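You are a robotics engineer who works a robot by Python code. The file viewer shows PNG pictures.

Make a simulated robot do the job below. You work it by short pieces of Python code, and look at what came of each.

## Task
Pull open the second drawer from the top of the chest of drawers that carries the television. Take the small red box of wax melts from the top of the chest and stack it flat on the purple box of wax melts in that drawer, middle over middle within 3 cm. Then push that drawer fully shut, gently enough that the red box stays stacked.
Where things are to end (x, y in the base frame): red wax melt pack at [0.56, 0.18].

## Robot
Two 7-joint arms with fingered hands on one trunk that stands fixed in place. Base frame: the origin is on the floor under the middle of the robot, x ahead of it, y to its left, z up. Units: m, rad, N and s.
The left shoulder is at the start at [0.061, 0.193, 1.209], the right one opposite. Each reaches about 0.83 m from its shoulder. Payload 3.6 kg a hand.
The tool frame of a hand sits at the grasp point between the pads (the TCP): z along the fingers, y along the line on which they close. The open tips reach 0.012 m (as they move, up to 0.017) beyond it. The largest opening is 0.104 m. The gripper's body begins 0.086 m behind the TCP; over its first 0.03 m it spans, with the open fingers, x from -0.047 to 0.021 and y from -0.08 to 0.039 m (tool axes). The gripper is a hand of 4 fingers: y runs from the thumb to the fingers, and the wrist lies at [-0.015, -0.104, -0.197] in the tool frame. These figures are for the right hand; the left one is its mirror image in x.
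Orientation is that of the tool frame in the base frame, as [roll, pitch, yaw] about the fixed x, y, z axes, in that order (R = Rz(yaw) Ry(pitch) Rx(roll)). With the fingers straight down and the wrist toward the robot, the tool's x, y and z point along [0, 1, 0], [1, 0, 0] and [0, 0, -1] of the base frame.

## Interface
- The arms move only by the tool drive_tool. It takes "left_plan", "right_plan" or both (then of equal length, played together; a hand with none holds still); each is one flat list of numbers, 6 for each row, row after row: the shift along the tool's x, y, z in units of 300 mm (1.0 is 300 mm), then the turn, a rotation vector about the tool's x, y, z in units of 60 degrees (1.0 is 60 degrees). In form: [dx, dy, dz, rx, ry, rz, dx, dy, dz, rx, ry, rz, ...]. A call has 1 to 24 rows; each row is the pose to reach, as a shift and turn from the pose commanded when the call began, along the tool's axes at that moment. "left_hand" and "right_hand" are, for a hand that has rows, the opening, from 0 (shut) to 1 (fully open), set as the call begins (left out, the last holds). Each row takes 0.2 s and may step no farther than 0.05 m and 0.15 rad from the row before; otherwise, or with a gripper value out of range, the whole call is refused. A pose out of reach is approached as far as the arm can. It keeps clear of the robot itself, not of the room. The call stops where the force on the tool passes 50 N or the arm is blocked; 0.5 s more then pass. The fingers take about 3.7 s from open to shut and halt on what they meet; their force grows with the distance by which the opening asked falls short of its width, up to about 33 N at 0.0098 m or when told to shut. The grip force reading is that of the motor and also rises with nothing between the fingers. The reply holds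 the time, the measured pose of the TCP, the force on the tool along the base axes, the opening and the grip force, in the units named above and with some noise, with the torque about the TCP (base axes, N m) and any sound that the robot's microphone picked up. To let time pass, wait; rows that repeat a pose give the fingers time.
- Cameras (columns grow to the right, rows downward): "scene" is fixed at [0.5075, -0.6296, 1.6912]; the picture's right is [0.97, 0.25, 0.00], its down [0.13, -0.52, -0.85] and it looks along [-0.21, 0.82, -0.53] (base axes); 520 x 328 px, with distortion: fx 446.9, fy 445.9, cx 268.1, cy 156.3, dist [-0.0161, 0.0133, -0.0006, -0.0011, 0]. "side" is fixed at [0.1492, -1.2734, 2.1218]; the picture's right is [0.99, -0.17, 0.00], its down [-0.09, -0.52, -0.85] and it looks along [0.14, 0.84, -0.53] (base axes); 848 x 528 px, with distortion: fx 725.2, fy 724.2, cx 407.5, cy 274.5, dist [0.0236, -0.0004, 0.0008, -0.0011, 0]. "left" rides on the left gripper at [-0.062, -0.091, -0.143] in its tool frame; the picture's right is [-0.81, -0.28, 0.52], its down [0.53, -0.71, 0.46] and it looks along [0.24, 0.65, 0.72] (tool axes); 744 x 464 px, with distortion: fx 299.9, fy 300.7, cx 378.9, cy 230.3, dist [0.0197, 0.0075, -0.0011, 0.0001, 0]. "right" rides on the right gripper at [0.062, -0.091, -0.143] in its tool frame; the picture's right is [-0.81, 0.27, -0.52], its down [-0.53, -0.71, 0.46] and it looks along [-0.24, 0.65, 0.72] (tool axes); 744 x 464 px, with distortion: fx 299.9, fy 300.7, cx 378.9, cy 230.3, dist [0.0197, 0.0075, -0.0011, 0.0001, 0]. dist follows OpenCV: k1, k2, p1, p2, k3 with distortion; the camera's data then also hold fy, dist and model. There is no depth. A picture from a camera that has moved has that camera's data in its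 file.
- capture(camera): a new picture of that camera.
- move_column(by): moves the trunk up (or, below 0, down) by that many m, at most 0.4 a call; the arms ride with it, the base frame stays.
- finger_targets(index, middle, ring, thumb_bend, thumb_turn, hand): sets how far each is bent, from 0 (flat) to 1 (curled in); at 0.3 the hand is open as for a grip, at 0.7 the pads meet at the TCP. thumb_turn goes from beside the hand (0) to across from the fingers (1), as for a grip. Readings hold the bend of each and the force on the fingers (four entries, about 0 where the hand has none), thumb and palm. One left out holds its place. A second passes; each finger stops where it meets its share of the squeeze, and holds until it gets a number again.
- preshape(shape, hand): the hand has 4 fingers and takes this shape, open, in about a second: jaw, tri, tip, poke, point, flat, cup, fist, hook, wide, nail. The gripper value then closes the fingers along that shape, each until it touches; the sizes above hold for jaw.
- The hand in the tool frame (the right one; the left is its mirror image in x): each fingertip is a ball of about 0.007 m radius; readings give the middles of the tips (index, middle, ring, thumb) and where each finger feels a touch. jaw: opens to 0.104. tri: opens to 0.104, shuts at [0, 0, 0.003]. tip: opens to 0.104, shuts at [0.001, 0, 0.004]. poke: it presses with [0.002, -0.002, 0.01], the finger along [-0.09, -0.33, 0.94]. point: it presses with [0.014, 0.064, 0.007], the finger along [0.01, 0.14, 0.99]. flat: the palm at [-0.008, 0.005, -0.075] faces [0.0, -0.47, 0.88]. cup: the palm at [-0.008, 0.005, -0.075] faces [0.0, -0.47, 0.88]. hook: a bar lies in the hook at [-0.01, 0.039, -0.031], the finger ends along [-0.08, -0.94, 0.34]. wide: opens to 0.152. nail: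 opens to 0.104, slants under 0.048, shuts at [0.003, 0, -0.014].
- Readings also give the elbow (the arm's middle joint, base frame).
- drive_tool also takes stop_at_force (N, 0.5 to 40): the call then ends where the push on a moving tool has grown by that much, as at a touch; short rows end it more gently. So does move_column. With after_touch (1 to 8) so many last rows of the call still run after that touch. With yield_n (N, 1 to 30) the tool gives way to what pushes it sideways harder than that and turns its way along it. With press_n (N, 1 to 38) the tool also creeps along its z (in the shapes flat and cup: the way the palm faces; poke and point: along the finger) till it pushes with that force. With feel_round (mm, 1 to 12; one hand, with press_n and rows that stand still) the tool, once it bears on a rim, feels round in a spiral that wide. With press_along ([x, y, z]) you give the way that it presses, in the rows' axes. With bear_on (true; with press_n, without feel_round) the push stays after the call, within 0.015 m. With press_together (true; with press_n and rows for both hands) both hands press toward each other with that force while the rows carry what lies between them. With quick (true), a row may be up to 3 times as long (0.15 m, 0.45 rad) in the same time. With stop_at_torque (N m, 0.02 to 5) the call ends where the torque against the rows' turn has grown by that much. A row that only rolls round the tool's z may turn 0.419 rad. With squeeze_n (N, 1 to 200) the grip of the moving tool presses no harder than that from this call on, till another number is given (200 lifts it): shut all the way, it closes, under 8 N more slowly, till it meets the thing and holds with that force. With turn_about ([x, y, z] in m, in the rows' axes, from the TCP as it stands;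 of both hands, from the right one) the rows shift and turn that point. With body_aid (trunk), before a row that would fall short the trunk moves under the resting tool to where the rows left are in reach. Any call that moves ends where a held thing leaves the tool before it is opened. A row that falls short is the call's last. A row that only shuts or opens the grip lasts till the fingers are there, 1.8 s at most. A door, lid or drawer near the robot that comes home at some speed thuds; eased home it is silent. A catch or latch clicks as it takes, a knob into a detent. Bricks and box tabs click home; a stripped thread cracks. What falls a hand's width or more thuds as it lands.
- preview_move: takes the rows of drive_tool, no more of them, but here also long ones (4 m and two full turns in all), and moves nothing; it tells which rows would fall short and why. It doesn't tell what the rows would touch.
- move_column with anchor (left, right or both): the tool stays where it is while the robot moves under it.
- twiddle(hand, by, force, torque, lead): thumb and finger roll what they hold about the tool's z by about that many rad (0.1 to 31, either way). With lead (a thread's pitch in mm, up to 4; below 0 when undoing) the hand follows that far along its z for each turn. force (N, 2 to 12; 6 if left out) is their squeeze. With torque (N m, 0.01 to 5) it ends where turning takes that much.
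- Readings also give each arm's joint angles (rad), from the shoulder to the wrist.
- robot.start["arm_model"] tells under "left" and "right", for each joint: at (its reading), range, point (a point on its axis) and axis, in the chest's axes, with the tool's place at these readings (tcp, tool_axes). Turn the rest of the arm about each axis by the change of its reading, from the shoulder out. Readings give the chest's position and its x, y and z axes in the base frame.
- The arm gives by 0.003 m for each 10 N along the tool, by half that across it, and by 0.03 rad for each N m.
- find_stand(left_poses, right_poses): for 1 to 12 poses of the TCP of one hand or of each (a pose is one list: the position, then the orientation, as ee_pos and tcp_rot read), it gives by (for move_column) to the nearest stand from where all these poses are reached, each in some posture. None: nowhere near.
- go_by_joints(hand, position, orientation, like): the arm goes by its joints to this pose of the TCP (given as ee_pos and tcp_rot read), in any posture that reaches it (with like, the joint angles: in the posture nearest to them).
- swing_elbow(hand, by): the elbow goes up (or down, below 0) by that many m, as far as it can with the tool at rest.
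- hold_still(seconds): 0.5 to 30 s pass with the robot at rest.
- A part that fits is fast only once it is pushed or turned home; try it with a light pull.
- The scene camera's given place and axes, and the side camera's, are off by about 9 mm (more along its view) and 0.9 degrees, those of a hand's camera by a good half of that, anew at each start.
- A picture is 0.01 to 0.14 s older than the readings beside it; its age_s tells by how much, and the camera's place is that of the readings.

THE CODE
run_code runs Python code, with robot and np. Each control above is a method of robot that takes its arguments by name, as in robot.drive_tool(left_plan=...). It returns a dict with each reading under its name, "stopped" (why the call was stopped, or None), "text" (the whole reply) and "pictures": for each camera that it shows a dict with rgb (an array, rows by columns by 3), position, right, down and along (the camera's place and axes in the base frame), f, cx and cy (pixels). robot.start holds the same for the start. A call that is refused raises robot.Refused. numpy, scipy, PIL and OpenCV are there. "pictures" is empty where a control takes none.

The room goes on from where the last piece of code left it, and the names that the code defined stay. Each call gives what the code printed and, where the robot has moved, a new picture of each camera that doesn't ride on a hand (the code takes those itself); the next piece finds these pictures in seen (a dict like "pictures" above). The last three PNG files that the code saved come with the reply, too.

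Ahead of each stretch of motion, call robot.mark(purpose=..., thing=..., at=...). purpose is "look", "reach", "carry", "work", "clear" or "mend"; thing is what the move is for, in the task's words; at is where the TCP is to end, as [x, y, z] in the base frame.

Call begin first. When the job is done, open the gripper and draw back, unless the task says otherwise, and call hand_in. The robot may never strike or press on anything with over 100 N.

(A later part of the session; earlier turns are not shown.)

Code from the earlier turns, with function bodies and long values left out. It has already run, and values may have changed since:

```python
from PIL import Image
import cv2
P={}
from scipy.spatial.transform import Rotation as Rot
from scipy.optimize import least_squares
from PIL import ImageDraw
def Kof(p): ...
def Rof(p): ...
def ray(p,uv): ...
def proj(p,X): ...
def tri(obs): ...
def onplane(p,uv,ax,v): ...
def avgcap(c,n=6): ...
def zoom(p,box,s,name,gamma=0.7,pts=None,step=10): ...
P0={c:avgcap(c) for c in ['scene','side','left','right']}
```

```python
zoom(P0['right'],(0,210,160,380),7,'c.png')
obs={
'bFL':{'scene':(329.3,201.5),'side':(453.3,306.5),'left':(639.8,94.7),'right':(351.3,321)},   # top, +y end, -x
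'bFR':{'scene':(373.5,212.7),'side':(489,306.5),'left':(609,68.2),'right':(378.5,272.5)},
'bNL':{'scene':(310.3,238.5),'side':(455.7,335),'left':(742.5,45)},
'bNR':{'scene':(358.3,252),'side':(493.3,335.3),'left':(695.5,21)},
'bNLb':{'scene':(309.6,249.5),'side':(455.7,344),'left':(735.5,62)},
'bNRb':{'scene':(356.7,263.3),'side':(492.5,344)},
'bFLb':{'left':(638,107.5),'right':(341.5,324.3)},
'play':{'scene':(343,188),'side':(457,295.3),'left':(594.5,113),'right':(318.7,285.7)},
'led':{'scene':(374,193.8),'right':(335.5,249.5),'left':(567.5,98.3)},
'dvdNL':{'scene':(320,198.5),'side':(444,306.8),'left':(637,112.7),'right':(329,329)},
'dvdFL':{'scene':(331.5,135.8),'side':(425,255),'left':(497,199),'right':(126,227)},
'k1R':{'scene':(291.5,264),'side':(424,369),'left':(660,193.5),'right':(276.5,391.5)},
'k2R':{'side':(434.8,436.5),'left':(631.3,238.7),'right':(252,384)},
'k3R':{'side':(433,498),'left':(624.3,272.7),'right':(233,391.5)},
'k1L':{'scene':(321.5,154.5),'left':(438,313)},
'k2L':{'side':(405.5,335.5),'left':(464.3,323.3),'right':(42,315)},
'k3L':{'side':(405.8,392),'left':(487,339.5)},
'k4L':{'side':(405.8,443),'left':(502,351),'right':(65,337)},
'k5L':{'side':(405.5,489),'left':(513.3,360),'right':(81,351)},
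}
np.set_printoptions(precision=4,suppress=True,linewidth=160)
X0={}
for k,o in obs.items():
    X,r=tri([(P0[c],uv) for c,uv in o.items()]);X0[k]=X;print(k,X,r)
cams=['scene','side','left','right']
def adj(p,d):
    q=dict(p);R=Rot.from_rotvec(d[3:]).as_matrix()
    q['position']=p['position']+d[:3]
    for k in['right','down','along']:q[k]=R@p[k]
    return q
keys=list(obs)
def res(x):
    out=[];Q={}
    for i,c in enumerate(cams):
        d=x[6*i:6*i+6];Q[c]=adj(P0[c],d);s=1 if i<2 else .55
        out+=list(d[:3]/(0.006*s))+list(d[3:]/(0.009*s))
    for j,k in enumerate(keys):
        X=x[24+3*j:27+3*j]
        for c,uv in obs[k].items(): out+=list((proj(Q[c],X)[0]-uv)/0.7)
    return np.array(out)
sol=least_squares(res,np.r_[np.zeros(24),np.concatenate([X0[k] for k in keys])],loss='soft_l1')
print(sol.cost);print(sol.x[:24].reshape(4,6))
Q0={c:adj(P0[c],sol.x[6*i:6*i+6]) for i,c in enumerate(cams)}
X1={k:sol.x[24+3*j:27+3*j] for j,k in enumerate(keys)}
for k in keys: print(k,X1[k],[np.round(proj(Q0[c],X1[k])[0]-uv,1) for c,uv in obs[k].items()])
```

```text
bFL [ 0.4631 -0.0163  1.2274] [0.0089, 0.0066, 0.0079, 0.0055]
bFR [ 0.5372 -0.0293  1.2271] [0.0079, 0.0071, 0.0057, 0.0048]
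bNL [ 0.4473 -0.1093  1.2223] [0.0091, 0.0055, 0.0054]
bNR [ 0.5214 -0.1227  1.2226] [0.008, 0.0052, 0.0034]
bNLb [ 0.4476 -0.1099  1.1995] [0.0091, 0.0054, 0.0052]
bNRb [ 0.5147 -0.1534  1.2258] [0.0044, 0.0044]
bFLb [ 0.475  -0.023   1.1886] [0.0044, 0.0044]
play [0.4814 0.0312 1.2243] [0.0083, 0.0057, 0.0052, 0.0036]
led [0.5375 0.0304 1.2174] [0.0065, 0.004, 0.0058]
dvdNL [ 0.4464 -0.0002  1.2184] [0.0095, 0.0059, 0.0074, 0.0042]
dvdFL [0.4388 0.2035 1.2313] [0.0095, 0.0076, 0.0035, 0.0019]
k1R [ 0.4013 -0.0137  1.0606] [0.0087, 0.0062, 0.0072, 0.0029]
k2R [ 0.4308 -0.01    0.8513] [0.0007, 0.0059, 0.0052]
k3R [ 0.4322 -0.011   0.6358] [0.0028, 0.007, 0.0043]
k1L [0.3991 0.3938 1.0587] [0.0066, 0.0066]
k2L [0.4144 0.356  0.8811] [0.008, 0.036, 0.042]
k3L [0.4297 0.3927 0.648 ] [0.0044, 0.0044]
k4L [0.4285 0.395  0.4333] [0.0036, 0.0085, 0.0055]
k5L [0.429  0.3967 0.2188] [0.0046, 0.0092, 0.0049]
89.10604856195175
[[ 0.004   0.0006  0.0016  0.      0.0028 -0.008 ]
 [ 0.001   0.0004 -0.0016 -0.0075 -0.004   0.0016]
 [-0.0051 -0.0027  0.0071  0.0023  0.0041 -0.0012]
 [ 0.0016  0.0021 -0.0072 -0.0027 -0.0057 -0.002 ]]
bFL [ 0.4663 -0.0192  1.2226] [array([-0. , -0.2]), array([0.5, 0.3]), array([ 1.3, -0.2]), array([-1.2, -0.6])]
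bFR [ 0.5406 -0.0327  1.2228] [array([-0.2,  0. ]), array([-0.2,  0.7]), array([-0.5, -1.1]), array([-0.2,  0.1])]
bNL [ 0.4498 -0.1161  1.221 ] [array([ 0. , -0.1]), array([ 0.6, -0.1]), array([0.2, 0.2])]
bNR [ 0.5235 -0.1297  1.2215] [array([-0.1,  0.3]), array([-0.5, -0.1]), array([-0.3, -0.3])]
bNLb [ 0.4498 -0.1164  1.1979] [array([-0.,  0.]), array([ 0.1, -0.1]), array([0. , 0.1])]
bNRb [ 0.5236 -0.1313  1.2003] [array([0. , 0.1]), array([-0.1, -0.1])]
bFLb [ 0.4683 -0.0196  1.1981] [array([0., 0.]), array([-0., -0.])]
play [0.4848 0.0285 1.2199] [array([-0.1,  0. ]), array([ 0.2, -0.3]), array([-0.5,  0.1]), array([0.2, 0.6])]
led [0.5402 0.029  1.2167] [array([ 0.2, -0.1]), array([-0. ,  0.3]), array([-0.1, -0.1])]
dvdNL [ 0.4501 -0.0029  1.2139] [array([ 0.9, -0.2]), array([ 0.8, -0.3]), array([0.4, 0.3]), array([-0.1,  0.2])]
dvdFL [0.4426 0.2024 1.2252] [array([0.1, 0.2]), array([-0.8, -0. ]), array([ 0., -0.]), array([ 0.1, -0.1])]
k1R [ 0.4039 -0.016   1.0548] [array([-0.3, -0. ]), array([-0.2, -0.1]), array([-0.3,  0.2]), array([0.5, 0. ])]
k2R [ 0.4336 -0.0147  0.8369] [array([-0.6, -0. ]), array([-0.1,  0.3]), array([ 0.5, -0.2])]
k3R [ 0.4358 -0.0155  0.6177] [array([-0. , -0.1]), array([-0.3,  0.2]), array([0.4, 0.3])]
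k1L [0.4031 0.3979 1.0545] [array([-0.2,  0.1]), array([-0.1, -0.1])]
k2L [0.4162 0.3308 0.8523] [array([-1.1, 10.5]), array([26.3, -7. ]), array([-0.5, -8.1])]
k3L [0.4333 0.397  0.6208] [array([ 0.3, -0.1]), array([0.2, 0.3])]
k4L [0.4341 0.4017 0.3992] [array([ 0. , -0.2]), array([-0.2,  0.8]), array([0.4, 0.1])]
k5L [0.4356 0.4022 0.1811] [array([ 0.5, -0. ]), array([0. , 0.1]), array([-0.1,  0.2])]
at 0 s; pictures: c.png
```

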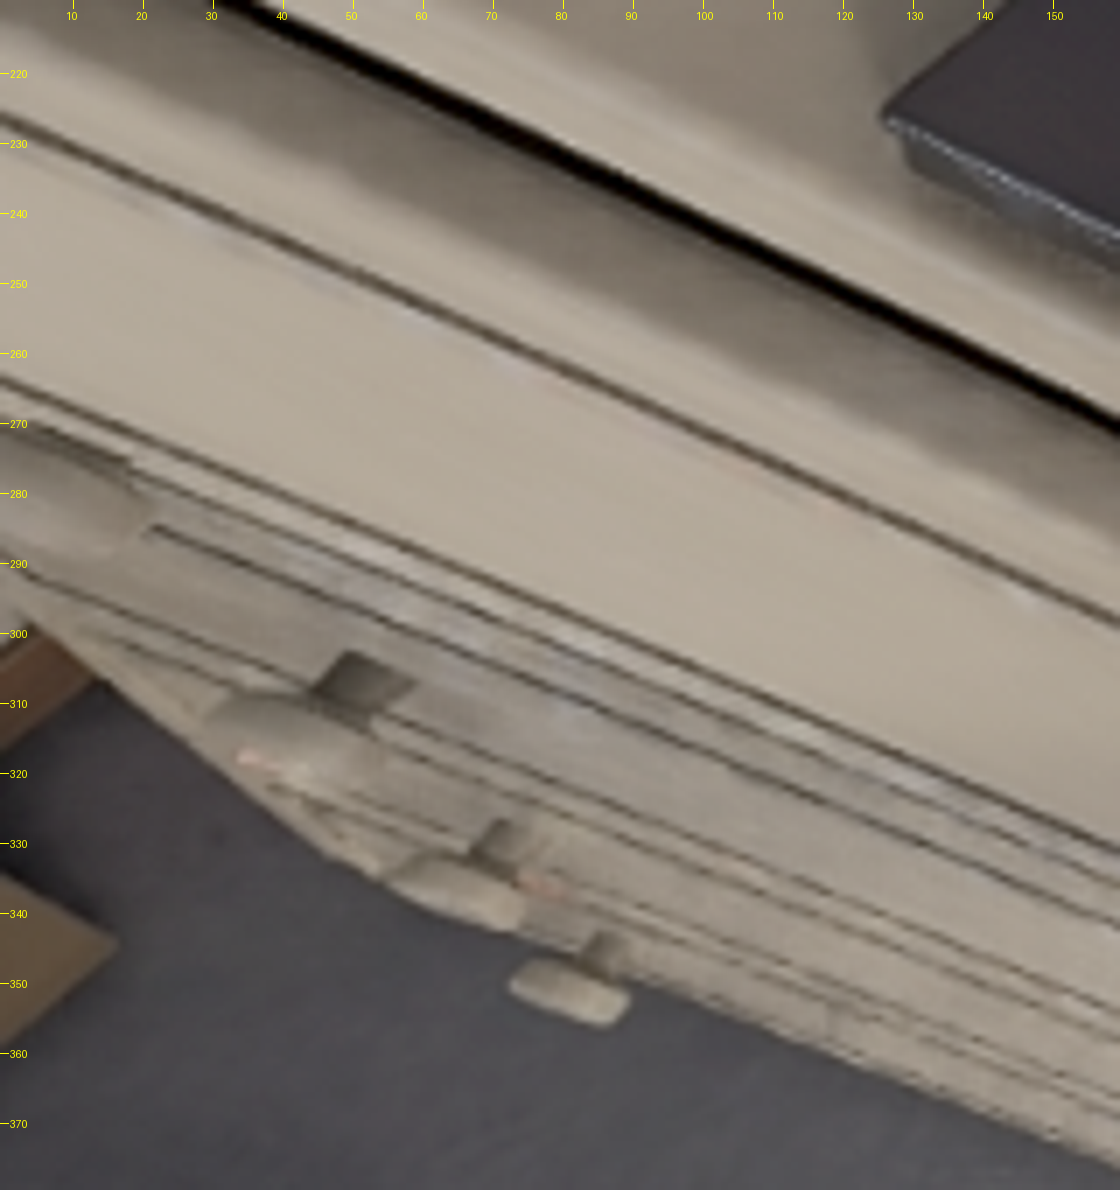

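```python
obs['k2L']['right']=(5,280); obs['k3L']['right']=(42,315)
obs['k4R']={'left':(619.5,296.3),'right':(219.5,397.7)}
obs['k5R']={'left':(616,314.3),'right':(211,402)}
keys=list(obs)
for k,o in obs.items(): X0[k]=tri([(P0[c],uv) for c,uv in o.items()])[0]
def res2(x):
    out=list(res(x)); X={k:x[24+3*j:27+3*j] for j,k in enumerate(keys)}
    for s in 'LR':
        for i in (3,4,5): out+=list((X[f'k{i}{s}']-X[f'k2{s}'])[:2]/0.001)
    for i in range(1,6): out.append((X[f'k{i}L'][2]-X[f'k{i}R'][2])/0.001)
    for k in ['bFR','bNL','bNR']: out.append((X[k][2]-X['bFL'][2])/0.001)
    return np.array(out)
sol=least_squares(res2,np.r_[np.zeros(24),np.concatenate([X0[k] for k in keys])],loss='soft_l1')
print(sol.cost);D=sol.x[:24].reshape(4,6);print(D)
Q0={c:adj(P0[c],D[i]) for i,c in enumerate(cams)}
X1={k:sol.x[24+3*j:27+3*j] for j,k in enumerate(keys)}
for k in keys: print(k,X1[k])
S=Q0['side'];L=Q0['left'];Sc=Q0['scene'];Rr=Q0['right']
y=X1['k1R'][1]
for n,uv in dict(top=(424,360.3),bot=(425,377.7),stemb=(434,368),stemtop=(431,364),stembot=(431,372.2),headback=(427.5,369)).items(): print(n,onplane(S,uv,1,y))
print('top corner',tri([(S,(459.5,366.5)),(Sc,(296.5,284))]))
print('dr1 corner',tri([(S,(455.5,371.3)),(Sc,(296,283.5))]))
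for yy in (-0.19,-0.2,-0.21):
  for n,uv in dict(d1top=(449,371.5),d1topb=(455.5,371.3),d1bot=(446.5,445),d2top=(459,446),d2topb=(465.3,445.7),d2bot=(456.5,511)).items(): print(n,onplane(S,uv,1,yy))
print('cardboard',tri([(S,(388,484)),(L,(488,390))]), onplane(S,(391,484),2,0),onplane(S,(305,494),2,0),onplane(L,(488,390),2,0))
print('tv',tri([(S,(573,311)),(Sc,(485,253))]))
print('vase',tri([(S,(434,228)),(Sc,(365,112)),(L,(392,238))]))
```

```text
21.28132178085115
[[ 0.0057 -0.0006  0.0021  0.0009  0.0057 -0.0074]
 [ 0.0007  0.001  -0.0037 -0.0053 -0.0007 -0.0018]
 [-0.0072 -0.0017  0.0099 -0.0007  0.0036 -0.0004]
 [ 0.0017  0.0016 -0.0051 -0.0048 -0.0042 -0.0016]]
bFL [ 0.4665 -0.0207  1.2239]
bFR [ 0.5408 -0.0342  1.2241]
bNL [ 0.4498 -0.118   1.2233]
bNR [ 0.5235 -0.1317  1.2237]
bNLb [ 0.4497 -0.1183  1.2   ]
bNRb [ 0.5236 -0.132   1.2011]
bFLb [ 0.4679 -0.0208  1.2002]
play [0.4849 0.0272 1.2213]
led [0.5402 0.0278 1.2182]
dvdNL [ 0.4499 -0.0042  1.2155]
dvdFL [0.4425 0.2017 1.2262]
k1R [ 0.4033 -0.0174  1.0568]
k2R [ 0.4331 -0.0166  0.8397]
k3R [ 0.4336 -0.017   0.6239]
k1L [0.4017 0.3973 1.0566]
k2L [0.4324 0.3968 0.8397]
k3L [0.4322 0.3971 0.624 ]
k4L [0.4322 0.3969 0.4083]
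k5L [0.4326 0.3969 0.192 ]
k4R [ 0.4331 -0.0166  0.4083]
k5R [ 0.433  -0.0167  0.1919]
top [ 0.4037 -0.0174  1.0826]
bot [ 0.4068 -0.0174  1.0312]
stemb [ 0.4273 -0.0174  1.057 ]
stemtop [ 0.42   -0.0174  1.0697]
stembot [ 0.4205 -0.0174  1.0456]
headback [ 0.4122 -0.0174  1.0562]
top corner (array([ 0.4421, -0.1864,  1.1954]), [0.001, 0.001])
dr1 corner (array([ 0.4386, -0.1648,  1.1686]), [0.0015, 0.0015])
d1top [ 0.4197 -0.19    1.1898]
d1topb [ 0.4329 -0.19    1.1885]
d1bot [ 0.4208 -0.19    0.988 ]
d2top [ 0.4484 -0.19    0.9804]
d2topb [ 0.4623 -0.19    0.9789]
d2bot [ 0.4508 -0.19    0.7742]
d1top [ 0.4172 -0.2     1.1984]
d1topb [ 0.4303 -0.2     1.1971]
d1bot [ 0.4183 -0.2     0.9985]
d2top [ 0.4456 -0.2     0.9909]
d2topb [ 0.4594 -0.2     0.9895]
d2bot [ 0.448  -0.2     0.7866]
d1top [ 0.4147 -0.21    1.207 ]
d1topb [ 0.4277 -0.21    1.2057]
d1bot [ 0.4158 -0.21    1.0089]
d2top [ 0.4429 -0.21    1.0014]
d2topb [ 0.4565 -0.21    1.    ]
d2bot [ 0.4452 -0.21    0.799 ]
cardboard (array([0.3975, 0.5826, 0.0178]), [0.0007, 0.0007]) [0.41   0.5963 0.    ] [0.0904 0.6033 0.    ] [0.4008 0.5862 0.    ]
tv (array([ 0.6846, -0.1443,  1.2724]), [0.0013, 0.0013])
vase (array([0.505 , 0.3822, 1.2016]), [0.0029, 0.0019, 0.0022])
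at 0 s; pictures: none, as the robot has not moved
```

```python
def overlay(p,lines,name,s=2,box=None,gamma=0.7):
    h,w=p['rgb'].shape[:2]; box=box or (0,0,w,h); x0,y0,x1,y1=box
    a=(255*(p['rgb']/255.)**gamma).astype(np.uint8)
    im=Image.fromarray(a).crop(box).resize(((x1-x0)*s,(y1-y0)*s),Image.BICUBIC); d=ImageDraw.Draw(im)
    for ln in lines:
        pts,col=ln[0],ln[1]
        pts=np.array(pts,float); dense=np.concatenate([np.linspace(a,b,8) for a,b in zip(pts[:-1],pts[1:])])
        dense=dense[(dense-p['position'])@p['along']>0.03]
        if len(dense)<2: continue
        uv=(proj(p,dense)-[x0,y0]+.5)*s
        d.line([tuple(q) for q in uv],fill=col)
        if len(ln)>2: d.text(tuple(uv[0]),ln[2],fill=col)
    im.save(name)
g=[([(x,0,0.3),(x,0,1.3)],'yellow',f'x{x:.1f}') for x in np.arange(-.3,.41,.1)]+[([(-.3,0,z),(.4,0,z)],'cyan',f'z{z:.1f}') for z in np.arange(.3,1.31,.1)]
overlay(S,g,'a.png',3,(100,130,520,528));overlay(Sc,g,'b.png',3)
print('card top',tri([(Sc,(235,123)),(L,(338,373))]))
def RM(z,y):
    z=np.array(z,float);z/=np.linalg.norm(z);y=np.array(y,float);y-=z*(y@z);y/=np.linalg.norm(y);return np.c_[np.cross(y,z),y,z]
def eul(R): return list(Rot.from_matrix(R).as_euler('xyz'))
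def pose(r,h): return np.array(r[h+'_ee_pos']),Rot.from_euler('xyz',r[h+'_tcp_rot']).as_matrix()
def rows(p0,R0,poses):
    out=[]
    for p,R in poses: out+=list(R0.T@(np.array(p)-p0)/0.3)+list(Rot.from_matrix(R0.T@R).as_rotvec()/(np.pi/3))
    return [float(v) for v in out]
r=robot.start
pL,RL=pose(r,'left');pR,RR=pose(r,'right')
for n,y in dict(up=(0,0,1),upleft=(0,1,1),left=(0,1,0),upright=(0,-1,1)).items():
    R=RM((1,0,0),y)
    print(n,robot.find_stand(left_poses=[[x,.397,.84]+eul(R) for x in (.437,.3,.17)])['text'])
    print(robot.preview_move(left_plan=rows(pL,RL,[((.33,.397,.84),R),((.437,.397,.84),R),((.3,.397,.84),R),((.17,.397,.84),R)]))['text'])
```

```text
card top (array([0.2367, 0.4407, 1.2037]), [0.1164, 0.1164])
up by: -0.1
left hand would fall short: row 1, 2, 3, 4 (row 1: joint 4, 6 at its end (1 is at the shoulder); short by 0.424 m and 1.03 rad; another posture of the arm reaches the last pose; with body_aid the robot looks for a place from which the rows are in reach)
left fingertips at the last pose, as now bent (base frame): [[0.173, 0.39, 0.898], [0.174, 0.407, 0.899], [0.17, 0.424, 0.9], [0.172, 0.396, 0.781]]
upleft by: -0.1
left hand would fall short: row 1, 2, 3, 4 (row 1: joint 4, 6 at its end (1 is at the shoulder); short by 0.421 m and 1.134 rad; another posture of the arm reaches the last pose; with body_aid the robot looks for a place from which the rows are in reach)
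left fingertips at the last pose, as now bent (base frame): [[0.173, 0.433, 0.885], [0.174, 0.446, 0.873], [0.17, 0.458, 0.862], [0.172, 0.354, 0.798]]
solution.py:74: UserWarning: Gimbal lock detected. Setting third angle to zero since it is not possible to uniquely determine all angles.
left by: 0.0
left hand would fall short: row 1, 2, 3, 4 (row 1: joint 4, 6 at its end (1 is at the shoulder); short by 0.408 m and 1.344 rad; another posture of the arm reaches the last pose; with body_aid the robot looks for a place from which the rows are in reach)
left fingertips at the last pose, as now bent (base frame): [[0.173, 0.454, 0.846], [0.174, 0.455, 0.829], [0.17, 0.456, 0.812], [0.172, 0.337, 0.84]]
upright by: -0.1
left hand would fall short: row 1, 2, 3, 4 (row 1: joint 4, 6 at its end (1 is at the shoulder); short by 0.419 m and 1.134 rad; another posture of the arm reaches the last pose; with body_aid the robot looks for a place from which the rows are in reach)
left fingertips at the last pose, as now bent (base frame): [[0.173, 0.351, 0.876], [0.174, 0.362, 0.889], [0.17, 0.374, 0.902], [0.172, 0.438, 0.798]]
at 0 s; pictures: scene, side, a.png, b.png
```

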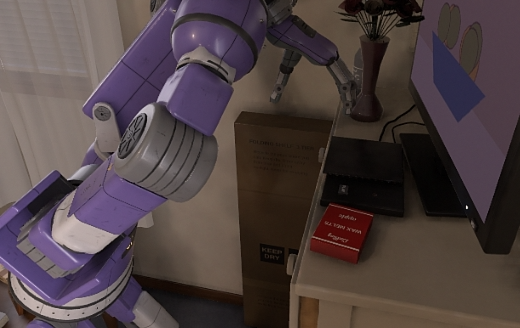

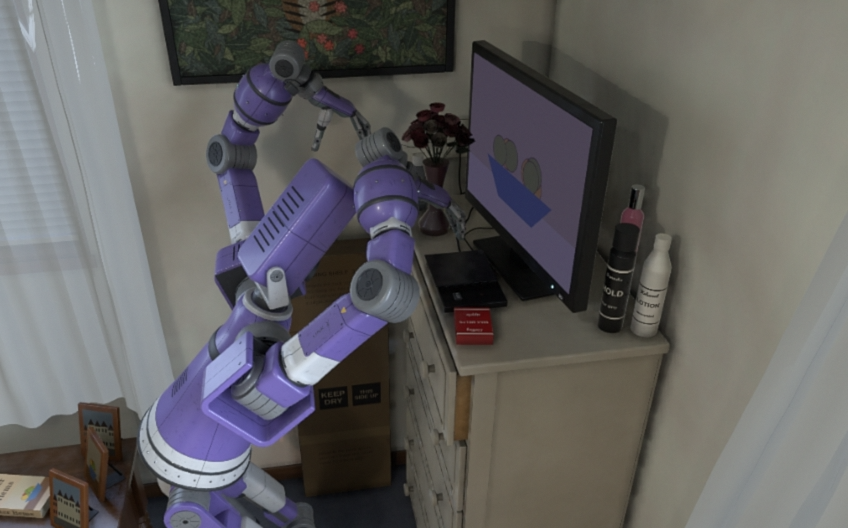

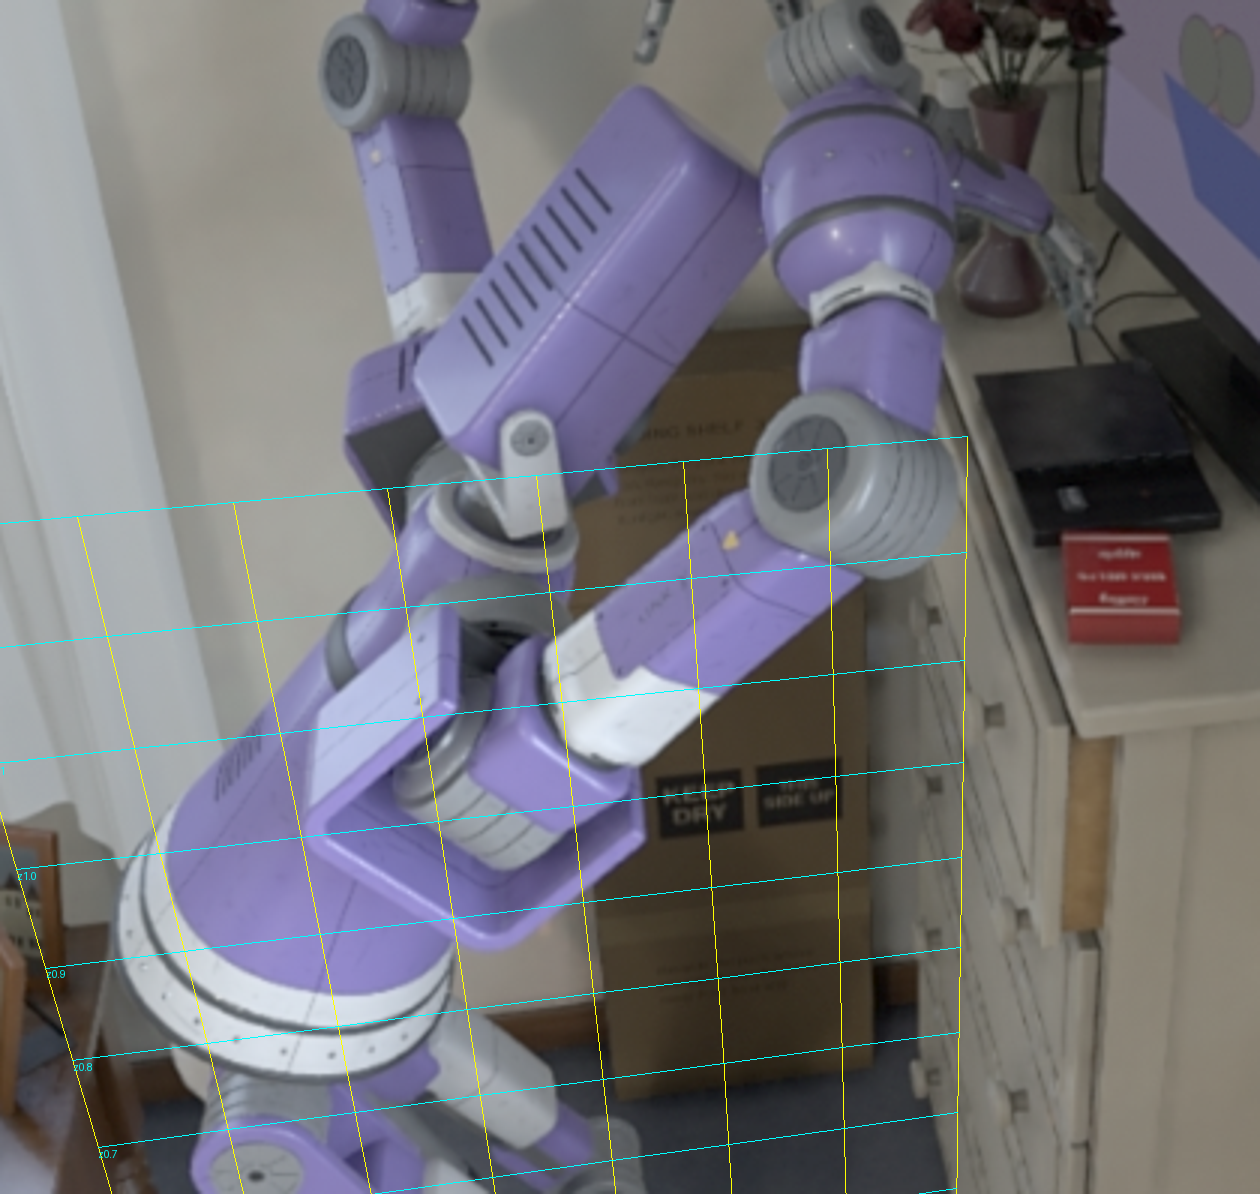

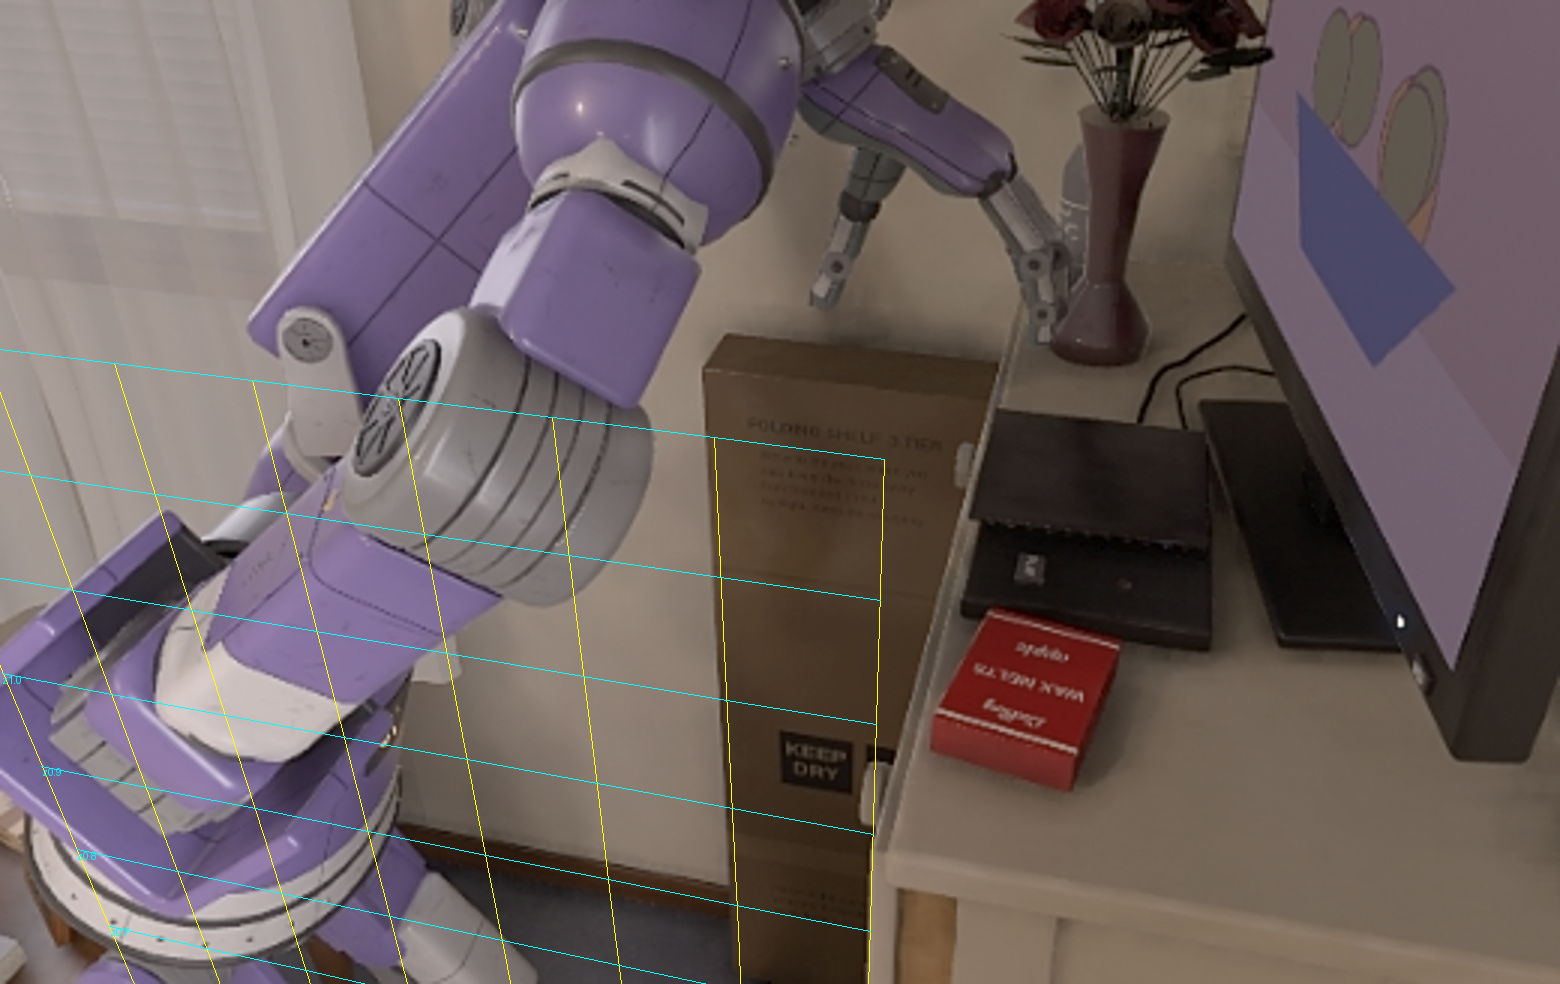

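```python
import warnings; warnings.filterwarnings('ignore')
AM=robot.start['arm_model']
C0=np.array(robot.start['chest position']);CA0=np.array(robot.start['chest axes']).T
def rod(a,t):
    K=np.array([[0,-a[2],a[1]],[a[2],0,-a[0]],[-a[1],a[0],0]]);return np.eye(3)+np.sin(t)*K+(1-np.cos(t))*K@K
AMn={h:{k:np.array(v,float) for k,v in AM[h].items()} for h in AM}
def fk(h,q,C=C0,CA=CA0):
    m=AMn[h];R=np.eye(3);t=np.zeros(3);pts=[]
    for i in range(7):
        a=m['axis'][i]/np.linalg.norm(m['axis'][i]);p=m['point'][i]
        pts.append(C+CA@(R@p+t))
        Ri=rod(a,q[i]-m['at'][i]); t=R@(p-Ri@p)+t; R=R@Ri
    return C+CA@(R@m['tcp']+t),CA@R@m['tool_axes'].T,np.array(pts)
qL0=np.array(robot.start['left_joint angles']);qR0=np.array(robot.start['right_joint angles'])
print(fk('left',qL0));print(fk('right',qR0))
def ik(h,p,R,q0,C=C0,CA=CA0,w=0.003,wm=0.0):
    lo,hi=AMn[h]['range'].T
    def f(q):
        pp,RR_,_=fk(h,q,C,CA)
        return np.r_[pp-p,0.3*Rot.from_matrix(R.T@RR_).as_rotvec(),w*(q-q0),wm*((q-(lo+hi)/2)/((hi-lo)/2))**3]
    s=least_squares(f,np.clip(q0,lo+.021,hi-.021),bounds=(lo+.02,hi-.02),max_nfev=60)
    return s.x,np.linalg.norm(s.fun[:6])
rng=np.random.default_rng(0)
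lo,hi=AMn['left']['range'].T
for n,(z,y) in dict(up=((1,0,0),(0,0,1)),left0=((1,0,0),(0,1,0)),left20=((1,0,-.36),(0,1,0)),right20=((1,0,-.36),(0,-1,0)),down=((1,0,0),(0,0,-1))).items():
  for dz in (0,-.1):
    R=RM(z,y);seen_=[]
    for t in range(8):
        q,e=ik('left',np.array([.437,.397,.84]),R,rng.uniform(lo,hi)*.6,C=C0+[0,0,dz],w=0,wm=0.003)
        if e<.002 and not any(np.abs(q-s).max()<.3 for s in seen_):
            seen_.append(q);q2=q
            for x in (.37,.3,.23,.17): q2,e2=ik('left',np.array([x,.397,.84]),R,q2,C=C0+[0,0,dz])
            print(n,dz,q.round(2),fk('left',q,C0+[0,0,dz])[2][3].round(2),'->',q2.round(2),round(e2,3))
```

```text
(array([0.2656, 0.3251, 1.4692]), array([[-0.0019,  1.    , -0.0001],
       [ 1.    ,  0.0018, -0.0011],
       [-0.0011, -0.0001, -1.    ]]), array([[0.0598, 0.1243, 1.2076],
       [0.0598, 0.1923, 1.2076],
       [0.0395, 0.2608, 1.2681],
       [0.0097, 0.4081, 1.4293],
       [0.0522, 0.402 , 1.5159],
       [0.1611, 0.3401, 1.6665],
       [0.1942, 0.3401, 1.6226]]))
(array([0.4184, 0.0257, 1.3857]), array([[-0.0006,  1.    ,  0.0007],
       [ 1.    ,  0.0006, -0.    ],
       [-0.    ,  0.0007, -1.    ]]), array([[ 0.0598, -0.1249,  1.2076],
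       [ 0.0598, -0.1929,  1.2076],
       [ 0.1293, -0.211 ,  1.2676],
       [ 0.2881, -0.2269,  1.4196],
       [ 0.3112, -0.1578,  1.483 ],
       [ 0.3138,  0.0107,  1.5829],
       [ 0.3468,  0.0107,  1.5389]]))
up 0 [ 0.26  0.58 -0.22  1.03  0.58  1.38  0.13] [0.04 0.36 0.94] -> [-0.39  0.58 -0.09  1.2   0.61  1.82  0.13] 0.0
up 0 [ 0.25  0.55 -0.16  1.03 -2.62 -1.36 -2.98] [0.04 0.35 0.94] -> [-0.4   0.5   0.03  1.2  -2.64 -1.78 -2.94] 0.0
up 0 [0.25 0.4  0.12 1.03 0.21 1.3  0.31] [0.04 0.32 0.92] -> [-0.37  0.33  0.28  1.2   0.28  1.71  0.37] 0.0
up -0.1 [ 0.45 -0.13  1.    1.56  2.25 -1.19 -2.03] [0.08 0.18 0.8 ] -> [-0.02 -0.26  1.31  1.7   2.61 -1.56 -1.86] 0.0
up -0.1 [0.03 0.49 0.21 1.56 0.37 0.97 0.23] [-0.02  0.34  0.85] -> [-0.67  0.32  0.42  1.7   0.36  1.48  0.35] 0.0
up -0.1 [ 0.    0.71 -0.02  1.56  0.72  1.09 -0.01] [-0.01  0.4   0.88] -> [-0.76  0.59  0.19  1.7   0.62  1.62  0.09] 0.0
left0 0 [ 0.3  -0.37  0.78  1.73  2.3  -0.25 -0.92] [0.04 0.1  0.91] -> [-0.39 -0.38  0.8   1.85  2.84 -0.64 -0.97] 0.01
left0 0 [ 0.31  0.93 -0.79  1.73 -1.09 -1.39 -2.55] [0.06 0.43 1.  ] -> [-0.27  1.07 -0.96  1.86 -1.36 -1.91 -2.19] 0.0
left0 0 [ 0.01  0.35 -0.01  1.73  1.6   0.75  0.4 ] [-0.03  0.3   0.93] -> [-0.72  0.42 -0.02  1.86  1.22  1.14  1.01] 0.0
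left0 0 [ 0.01  0.32  0.02  1.73 -1.57 -0.71 -2.74] [-0.03  0.29  0.92] -> [-0.72  0.39  0.01  1.86 -1.95 -1.11 -2.12] 0.0
left0 -0.1 [ 0.12 -0.19  0.5   2.1  -0.61 -0.2   2.15] [-0.01  0.15  0.81] -> [-0.67 -0.38  0.68  2.25  0.01  0.41  2.  ] 0.0
left0 -0.1 [-0.06  0.43  0.08  2.1   2.01  0.8  -0.03] [-0.05  0.32  0.84] -> [-1.    0.37  0.18  2.25  1.29  1.02  0.91] 0.0
left0 -0.1 [ 0.44  1.22 -0.92  2.1  -0.86 -1.58 -2.66] [0.08 0.48 0.98] -> [-0.73  1.26 -0.6   2.25 -1.43 -1.99 -2.3 ] 0.0
left0 -0.1 [ 0.25 -0.38  0.68  2.1  -2.59  0.19 -2.28] [0.03 0.09 0.81] -> [-0.57 -0.38  0.84  2.4  -1.23  0.2  -2.98] 0.058
left20 0 [-0.03  0.46  0.    1.98  2.27  0.86 -0.34] [-0.04  0.33  0.94] -> [-0.89  0.37  0.13  2.14  1.51  0.82  0.56] 0.0
left20 0 [ 0.05 -0.    0.34  1.98 -0.71 -0.49  2.23] [-0.03  0.2   0.91] -> [-0.58 -0.38  0.68  2.14 -0.52  0.21  2.24] 0.0
left20 0 [ 0.93  1.2  -1.53  1.98 -0.54 -1.54 -2.68] [0.13 0.47 1.09] -> [ 0.23  1.31 -1.63  2.14 -1.04 -1.99 -2.32] 0.0
left20 -0.1 [-0.05  0.61  0.08  2.29  2.56  1.1  -0.56] [-0.03  0.37  0.87] -> [-1.09  0.1   0.41  2.48  1.63  0.51  0.41] 0.0
left20 -0.1 [ 1.08  1.41 -1.5   2.29 -0.4  -1.59 -2.83] [0.11 0.5  1.05] -> [ 1.07  1.64 -2.55  2.49 -1.16 -1.99 -2.37] 0.009
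left20 -0.1 [ 0.05  0.14  0.31  2.29 -0.45 -0.84  2.04] [-0.03  0.24  0.81] -> [-0.84 -0.32  0.66  2.48 -0.34  0.01  2.25] 0.0
right20 0 [ 0.27  1.44 -0.71  1.57  0.54  0.73 -0.84] [0.07 0.5  1.14] -> [-0.13  1.65 -1.28  1.76  0.96  1.44 -1.62] 0.0
right20 0 [-0.03  0.79  0.31  1.57 -0.88  0.86  0.15] [-0.01  0.42  1.  ] -> [-0.7   0.37  0.77  1.76 -0.75  1.27 -0.21] 0.0
right20 0 [-0.11  1.04  0.1   1.57  2.74 -0.7   2.98] [0.   0.46 1.06] -> [-0.89  0.58  0.61  1.76  2.71 -1.11  2.68] 0.0
right20 0 [ 0.21  0.41  0.64  1.57  1.72 -1.29 -2.78] [0.02 0.33 0.93] -> [-0.1   0.01  1.31  1.76  1.8  -1.92 -2.98] 0.0
right20 -0.1 [ 0.15  0.53  0.7   1.84  1.76 -1.25 -2.47] [0.01 0.37 0.85] -> [-0.39  0.11  1.27  2.02  2.13 -1.67 -2.78] 0.0
right20 -0.1 [-0.11  0.81  0.57  1.84 -1.05  0.9   0.52] [-0.02  0.43  0.92] -> [-0.68  0.22  1.11  2.03 -0.83  1.42  0.17] 0.0
down 0 [ 0.18  0.02  0.66  2.01  0.71 -1.07  2.46] [0.01 0.22 0.9 ] -> [-0.45 -0.27  1.03  2.16  1.5  -1.06  1.85] 0.0
down 0 [ 0.33  1.46 -0.83  2.01 -0.54 -0.57 -1.18] [0.07 0.5  1.15] -> [-0.11  1.62 -1.36  2.16 -1.39 -1.3  -0.56] 0.0
down -0.1 [ 0.05  1.91 -0.56  2.26  2.62  0.67  2.3 ] [0.12 0.49 1.18] -> [-0.09  1.93 -1.55  2.43  1.65  1.44  2.64] 0.0
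down -0.1 [ 0.32  0.04  0.75  2.26  0.65 -1.43  2.61] [0.05 0.22 0.8 ] -> [-0.27 -0.32  1.41  2.43  1.49 -1.44  2.11] 0.0
down -0.1 [ 0.48  1.78 -0.88  2.27 -0.35 -0.59 -1.14] [0.08 0.5  1.15] -> [ 0.33  1.95 -1.87  2.43 -1.54 -1.28 -0.52] 0.0
down -0.1 [-0.59  1.18  0.52  2.26  0.33 -0.58 -2.19] [-0.02  0.49  1.03] -> [-1.13  0.33  0.6   2.46  0.51 -0.09 -2.98] 0.051
at 0 s; pictures: none, as the robot has not moved
```

```python
def handpts(h,p,R):
    s=1 if h=='right' else -1
    L_=np.array([[.006,.066,.005],[-.028,.066,.005],[0,-.066,.005],[-.047,.04,-.086],[.021,.04,-.086],[.062,-.091,-.143],[-.015,-.104,-.197]])*[s,1,1]
    return p+L_@R.T
for n,R,qg in [('left0',RM((1,0,0),(0,1,0)),[0.01,0.45,-0.01,1.73,1.6,0.75,0.4]),('left10',RM((1,0,-.18),(0,1,0)),[0.01,0.6,-0.2,1.8,1.9,0.9,0.2]),('up',RM((1,0,0),(0,0,1)),[0.26,0.58,-0.22,1.03,0.58,1.38,0.13]),('upleft',RM((1,0,0),(0,1,1)),[0.1,0.58,-0.22,1.3,1.1,1.1,0.3])]:
    q1,e=ik('left',np.array([.32,.397,.84]),R,np.array(qg))
    print(n,q1.round(2),e)
    for t in np.linspace(0,1,11):
        q=qL0+(q1-qL0)*t;p,R_,pts=fk('left',q);H=handpts('left',p,R_)
        print('  ',p.round(3),'max',H.max(0).round(3),'wr',pts[5].round(2),'el',pts[3].round(2),R_[:,2].round(2))
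def Rdown(yaw): return RM((0,0,-1),(np.cos(np.radians(yaw)),np.sin(np.radians(yaw)),0))
for yw in (0,45,90):
    ps=[((.495,-.076,1.28),Rdown(-10)),((.495,-.076,1.215),Rdown(-10)),((.49,-.076,1.26),Rdown(-10)),((.33,-.03,1.23),Rdown(yw*.3)),((.31,.1,1.1),Rdown(yw*.7)),((.31,.18,.98),Rdown(yw)),((.31,.18,.8),Rdown(yw))]
    print(yw,robot.preview_move(right_plan=rows(pR,RR,ps))['text'])
```

```text
left0 [-0.35  0.42 -0.01  1.88  1.47  0.9   0.63] 2.3906223907640104e-05
   [0.266 0.325 1.469] max [0.332 0.372 1.666] wr [0.16 0.34 1.67] el [0.01 0.41 1.43] [-0. -0. -1.]
   [0.36  0.359 1.423] max [0.427 0.424 1.602] wr [0.24 0.41 1.6 ] el [0.05 0.45 1.39] [ 0.1  -0.2  -0.97]
   [0.441 0.389 1.359] max [0.507 0.468 1.514] wr [0.3  0.47 1.51] el [0.07 0.48 1.34] [ 0.19 -0.38 -0.91]
   [0.502 0.412 1.281] max [0.567 0.505 1.411] wr [0.34 0.5  1.41] el [0.09 0.5  1.28] [ 0.3  -0.51 -0.81]
   [0.541 0.429 1.195] max [0.603 0.528 1.314] wr [0.36 0.52 1.29] el [0.09 0.5  1.21] [ 0.41 -0.61 -0.68]
   [0.555 0.437 1.107] max [0.614 0.54  1.214] wr [0.36 0.52 1.18] el [0.07 0.5  1.15] [ 0.52 -0.65 -0.55]
   [0.546 0.438 1.024] max [0.599 0.539 1.119] wr [0.34 0.51 1.07] el [0.05 0.48 1.09] [ 0.65 -0.64 -0.42]
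   [0.515 0.433 0.952] max [0.56  0.527 1.036] wr [0.3  0.47 0.98] el [0.01 0.46 1.05] [ 0.77 -0.56 -0.29]
   [0.464 0.424 0.896] max [0.499 0.505 0.971] wr [0.24 0.42 0.9 ] el [-0.03  0.42  1.01] [ 0.89 -0.43 -0.17]
   [0.398 0.412 0.859] max [0.42  0.476 0.926] wr [0.18 0.36 0.85] el [-0.07  0.37  0.99] [ 0.97 -0.24 -0.07]
   [0.32  0.397 0.84 ] max [0.325 0.463 0.902] wr [0.12 0.29 0.83] el [-0.12  0.32  0.98] [ 1.  0. -0.]
left10 [-0.4   0.61 -0.08  2.03  1.81  1.01  0.35] 2.599517822618756e-05
   [0.266 0.325 1.469] max [0.332 0.372 1.666] wr [0.16 0.34 1.67] el [0.01 0.41 1.43] [-0. -0. -1.]
   [0.36  0.348 1.42 ] max [0.427 0.41  1.602] wr [0.24 0.4  1.6 ] el [0.05 0.44 1.39] [ 0.08 -0.18 -0.98]
   [0.439 0.366 1.356] max [0.506 0.449 1.515] wr [0.31 0.45 1.52] el [0.07 0.47 1.35] [ 0.15 -0.36 -0.92]
   [0.499 0.378 1.28 ] max [0.565 0.482 1.412] wr [0.35 0.48 1.41] el [0.09 0.49 1.29] [ 0.24 -0.51 -0.83]
   [0.537 0.386 1.199] max [0.601 0.498 1.317] wr [0.37 0.5  1.3 ] el [0.09 0.5  1.23] [ 0.33 -0.62 -0.71]
   [0.552 0.389 1.117] max [0.613 0.497 1.222] wr [0.37 0.5  1.19] el [0.08 0.5  1.18] [ 0.45 -0.68 -0.58]
   [0.545 0.391 1.039] max [0.601 0.495 1.132] wr [0.34 0.48 1.09] el [0.06 0.49 1.12] [ 0.58 -0.68 -0.44]
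   [0.516 0.393 0.97 ] max [0.566 0.491 1.055] wr [0.3  0.45 1.  ] el [0.02 0.48 1.08] [ 0.72 -0.62 -0.32]
   [0.468 0.395 0.913] max [0.507 0.481 0.993] wr [0.25 0.4  0.93] el [-0.02  0.45  1.04] [ 0.85 -0.48 -0.23]
   [0.402 0.397 0.869] max [0.426 0.463 0.95 ] wr [0.18 0.35 0.88] el [-0.06  0.41  1.02] [ 0.95 -0.27 -0.18]
   [0.32  0.397 0.84 ] max [0.326 0.463 0.926] wr [0.12 0.29 0.86] el [-0.11  0.37  1.01] [ 0.98  0.   -0.18]
up [-0.09  0.61 -0.13  1.23  0.61  1.52  0.09] 2.9340840250744583e-05
   [0.266 0.325 1.469] max [0.332 0.372 1.666] wr [0.16 0.34 1.67] el [0.01 0.41 1.43] [-0. -0. -1.]
   [0.371 0.39  1.451] max [0.437 0.451 1.615] wr [0.22 0.42 1.62] el [0.04 0.44 1.39] [ 0.23 -0.14 -0.96]
   [0.459 0.466 1.412] max [0.521 0.535 1.54 ] wr [0.28 0.49 1.54] el [0.06 0.47 1.35] [ 0.44 -0.17 -0.88]
   [0.523 0.543 1.351] max [0.579 0.611 1.447] wr [0.32 0.55 1.45] el [0.08 0.49 1.29] [ 0.6  -0.13 -0.79]
   [0.56  0.607 1.271] max [0.608 0.667 1.364] wr [0.35 0.59 1.34] el [0.09 0.5  1.24] [ 0.72 -0.03 -0.7 ]
   [0.57  0.646 1.181] max [0.612 0.697 1.268] wr [0.35 0.61 1.22] el [0.09 0.5  1.18] [ 0.79  0.08 -0.61]
   [0.557 0.655 1.088] max [0.593 0.7   1.169] wr [0.34 0.61 1.1 ] el [0.07 0.49 1.12] [ 0.84  0.17 -0.51]
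   [0.524 0.629 1.   ] max [0.555 0.669 1.073] wr [0.31 0.59 0.98] el [0.05 0.48 1.07] [ 0.89  0.2  -0.4 ]
   [0.473 0.573 0.925] max [0.497 0.607 0.989] wr [0.26 0.55 0.88] el [0.03 0.45 1.03] [ 0.94  0.18 -0.29]
   [0.404 0.492 0.87 ] max [0.42  0.53  0.934] wr [0.19 0.49 0.8 ] el [-0.01  0.41  0.99] [ 0.98  0.1  -0.16]
   [0.32  0.397 0.84 ] max [0.325 0.444 0.906] wr [0.12 0.41 0.74] el [-0.04  0.37  0.97] [ 1. -0.  0.]
upleft [-0.18  0.56 -0.19  1.51  1.07  1.34  0.42] 1.6874498308148283e-05
   [0.266 0.325 1.469] max [0.332 0.372 1.666] wr [0.16 0.34 1.67] el [0.01 0.41 1.43] [-0. -0. -1.]
   [0.369 0.376 1.438] max [0.435 0.44  1.609] wr [0.23 0.42 1.61] el [0.04 0.45 1.39] [ 0.18 -0.18 -0.97]
   [0.457 0.431 1.387] max [0.521 0.507 1.527] wr [0.29 0.48 1.53] el [0.07 0.47 1.34] [ 0.34 -0.29 -0.89]
   [0.524 0.484 1.316] max [0.584 0.567 1.426] wr [0.34 0.53 1.43] el [0.08 0.49 1.29] [ 0.49 -0.34 -0.8 ]
   [0.566 0.527 1.23 ] max [0.621 0.612 1.321] wr [0.36 0.56 1.31] el [0.09 0.5  1.23] [ 0.62 -0.33 -0.71]
   [0.58  0.554 1.135] max [0.628 0.638 1.222] wr [0.36 0.57 1.19] el [0.08 0.5  1.17] [ 0.73 -0.29 -0.62]
   [0.567 0.56  1.043] max [0.609 0.641 1.124] wr [0.35 0.56 1.07] el [0.07 0.49 1.11] [ 0.82 -0.24 -0.52]
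   [0.531 0.544 0.961] max [0.565 0.621 1.036] wr [0.31 0.53 0.96] el [0.04 0.47 1.06] [ 0.89 -0.18 -0.42]
   [0.474 0.509 0.896] max [0.5   0.581 0.964] wr [0.25 0.48 0.87] el [0.01 0.44 1.02] [ 0.95 -0.13 -0.3 ]
   [0.403 0.458 0.856] max [0.419 0.525 0.912] wr [0.19 0.41 0.8 ] el [-0.03  0.4   0.99] [ 0.98 -0.07 -0.16]
   [0.32  0.397 0.84 ] max [0.325 0.463 0.891] wr [0.12 0.33 0.76] el [-0.07  0.35  0.97] [1. 0. 0.]
0 right hand would fall short: row 4, 5, 6, 7 (row 4: the arm would meet the robot's body; short by 0.032 m and 0.035 rad; another posture of the arm reaches the last pose; with body_aid the robot looks for a place from which the rows are in reach)
right fingertips at the last pose, as now bent (base frame): [[0.367, 0.186, 0.798], [0.368, 0.169, 0.797], [0.368, 0.152, 0.801], [0.25, 0.18, 0.799]]
45 right hand would fall short: row 4, 5, 6, 7 (row 4: the arm would meet the robot's body; short by 0.031 m and 0.07 rad; another posture of the arm reaches the last pose; with body_aid the robot looks for a place from which the rows are in reach)
right fingertips at the last pose, as now bent (base frame): [[0.346, 0.226, 0.798], [0.358, 0.214, 0.797], [0.37, 0.202, 0.801], [0.267, 0.138, 0.799]]
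90 right hand would fall short: row 4, 5 (row 4: the arm would meet the robot's body; short by 0.036 m and 0.14 rad; another posture of the arm reaches the last pose; with body_aid the robot looks for a place from which the rows are in reach)
right fingertips at the last pose, as now bent (base frame): [[0.303, 0.238, 0.798], [0.32, 0.239, 0.797], [0.337, 0.239, 0.801], [0.309, 0.121, 0.799]]
at 0 s; pictures: scene, side
```

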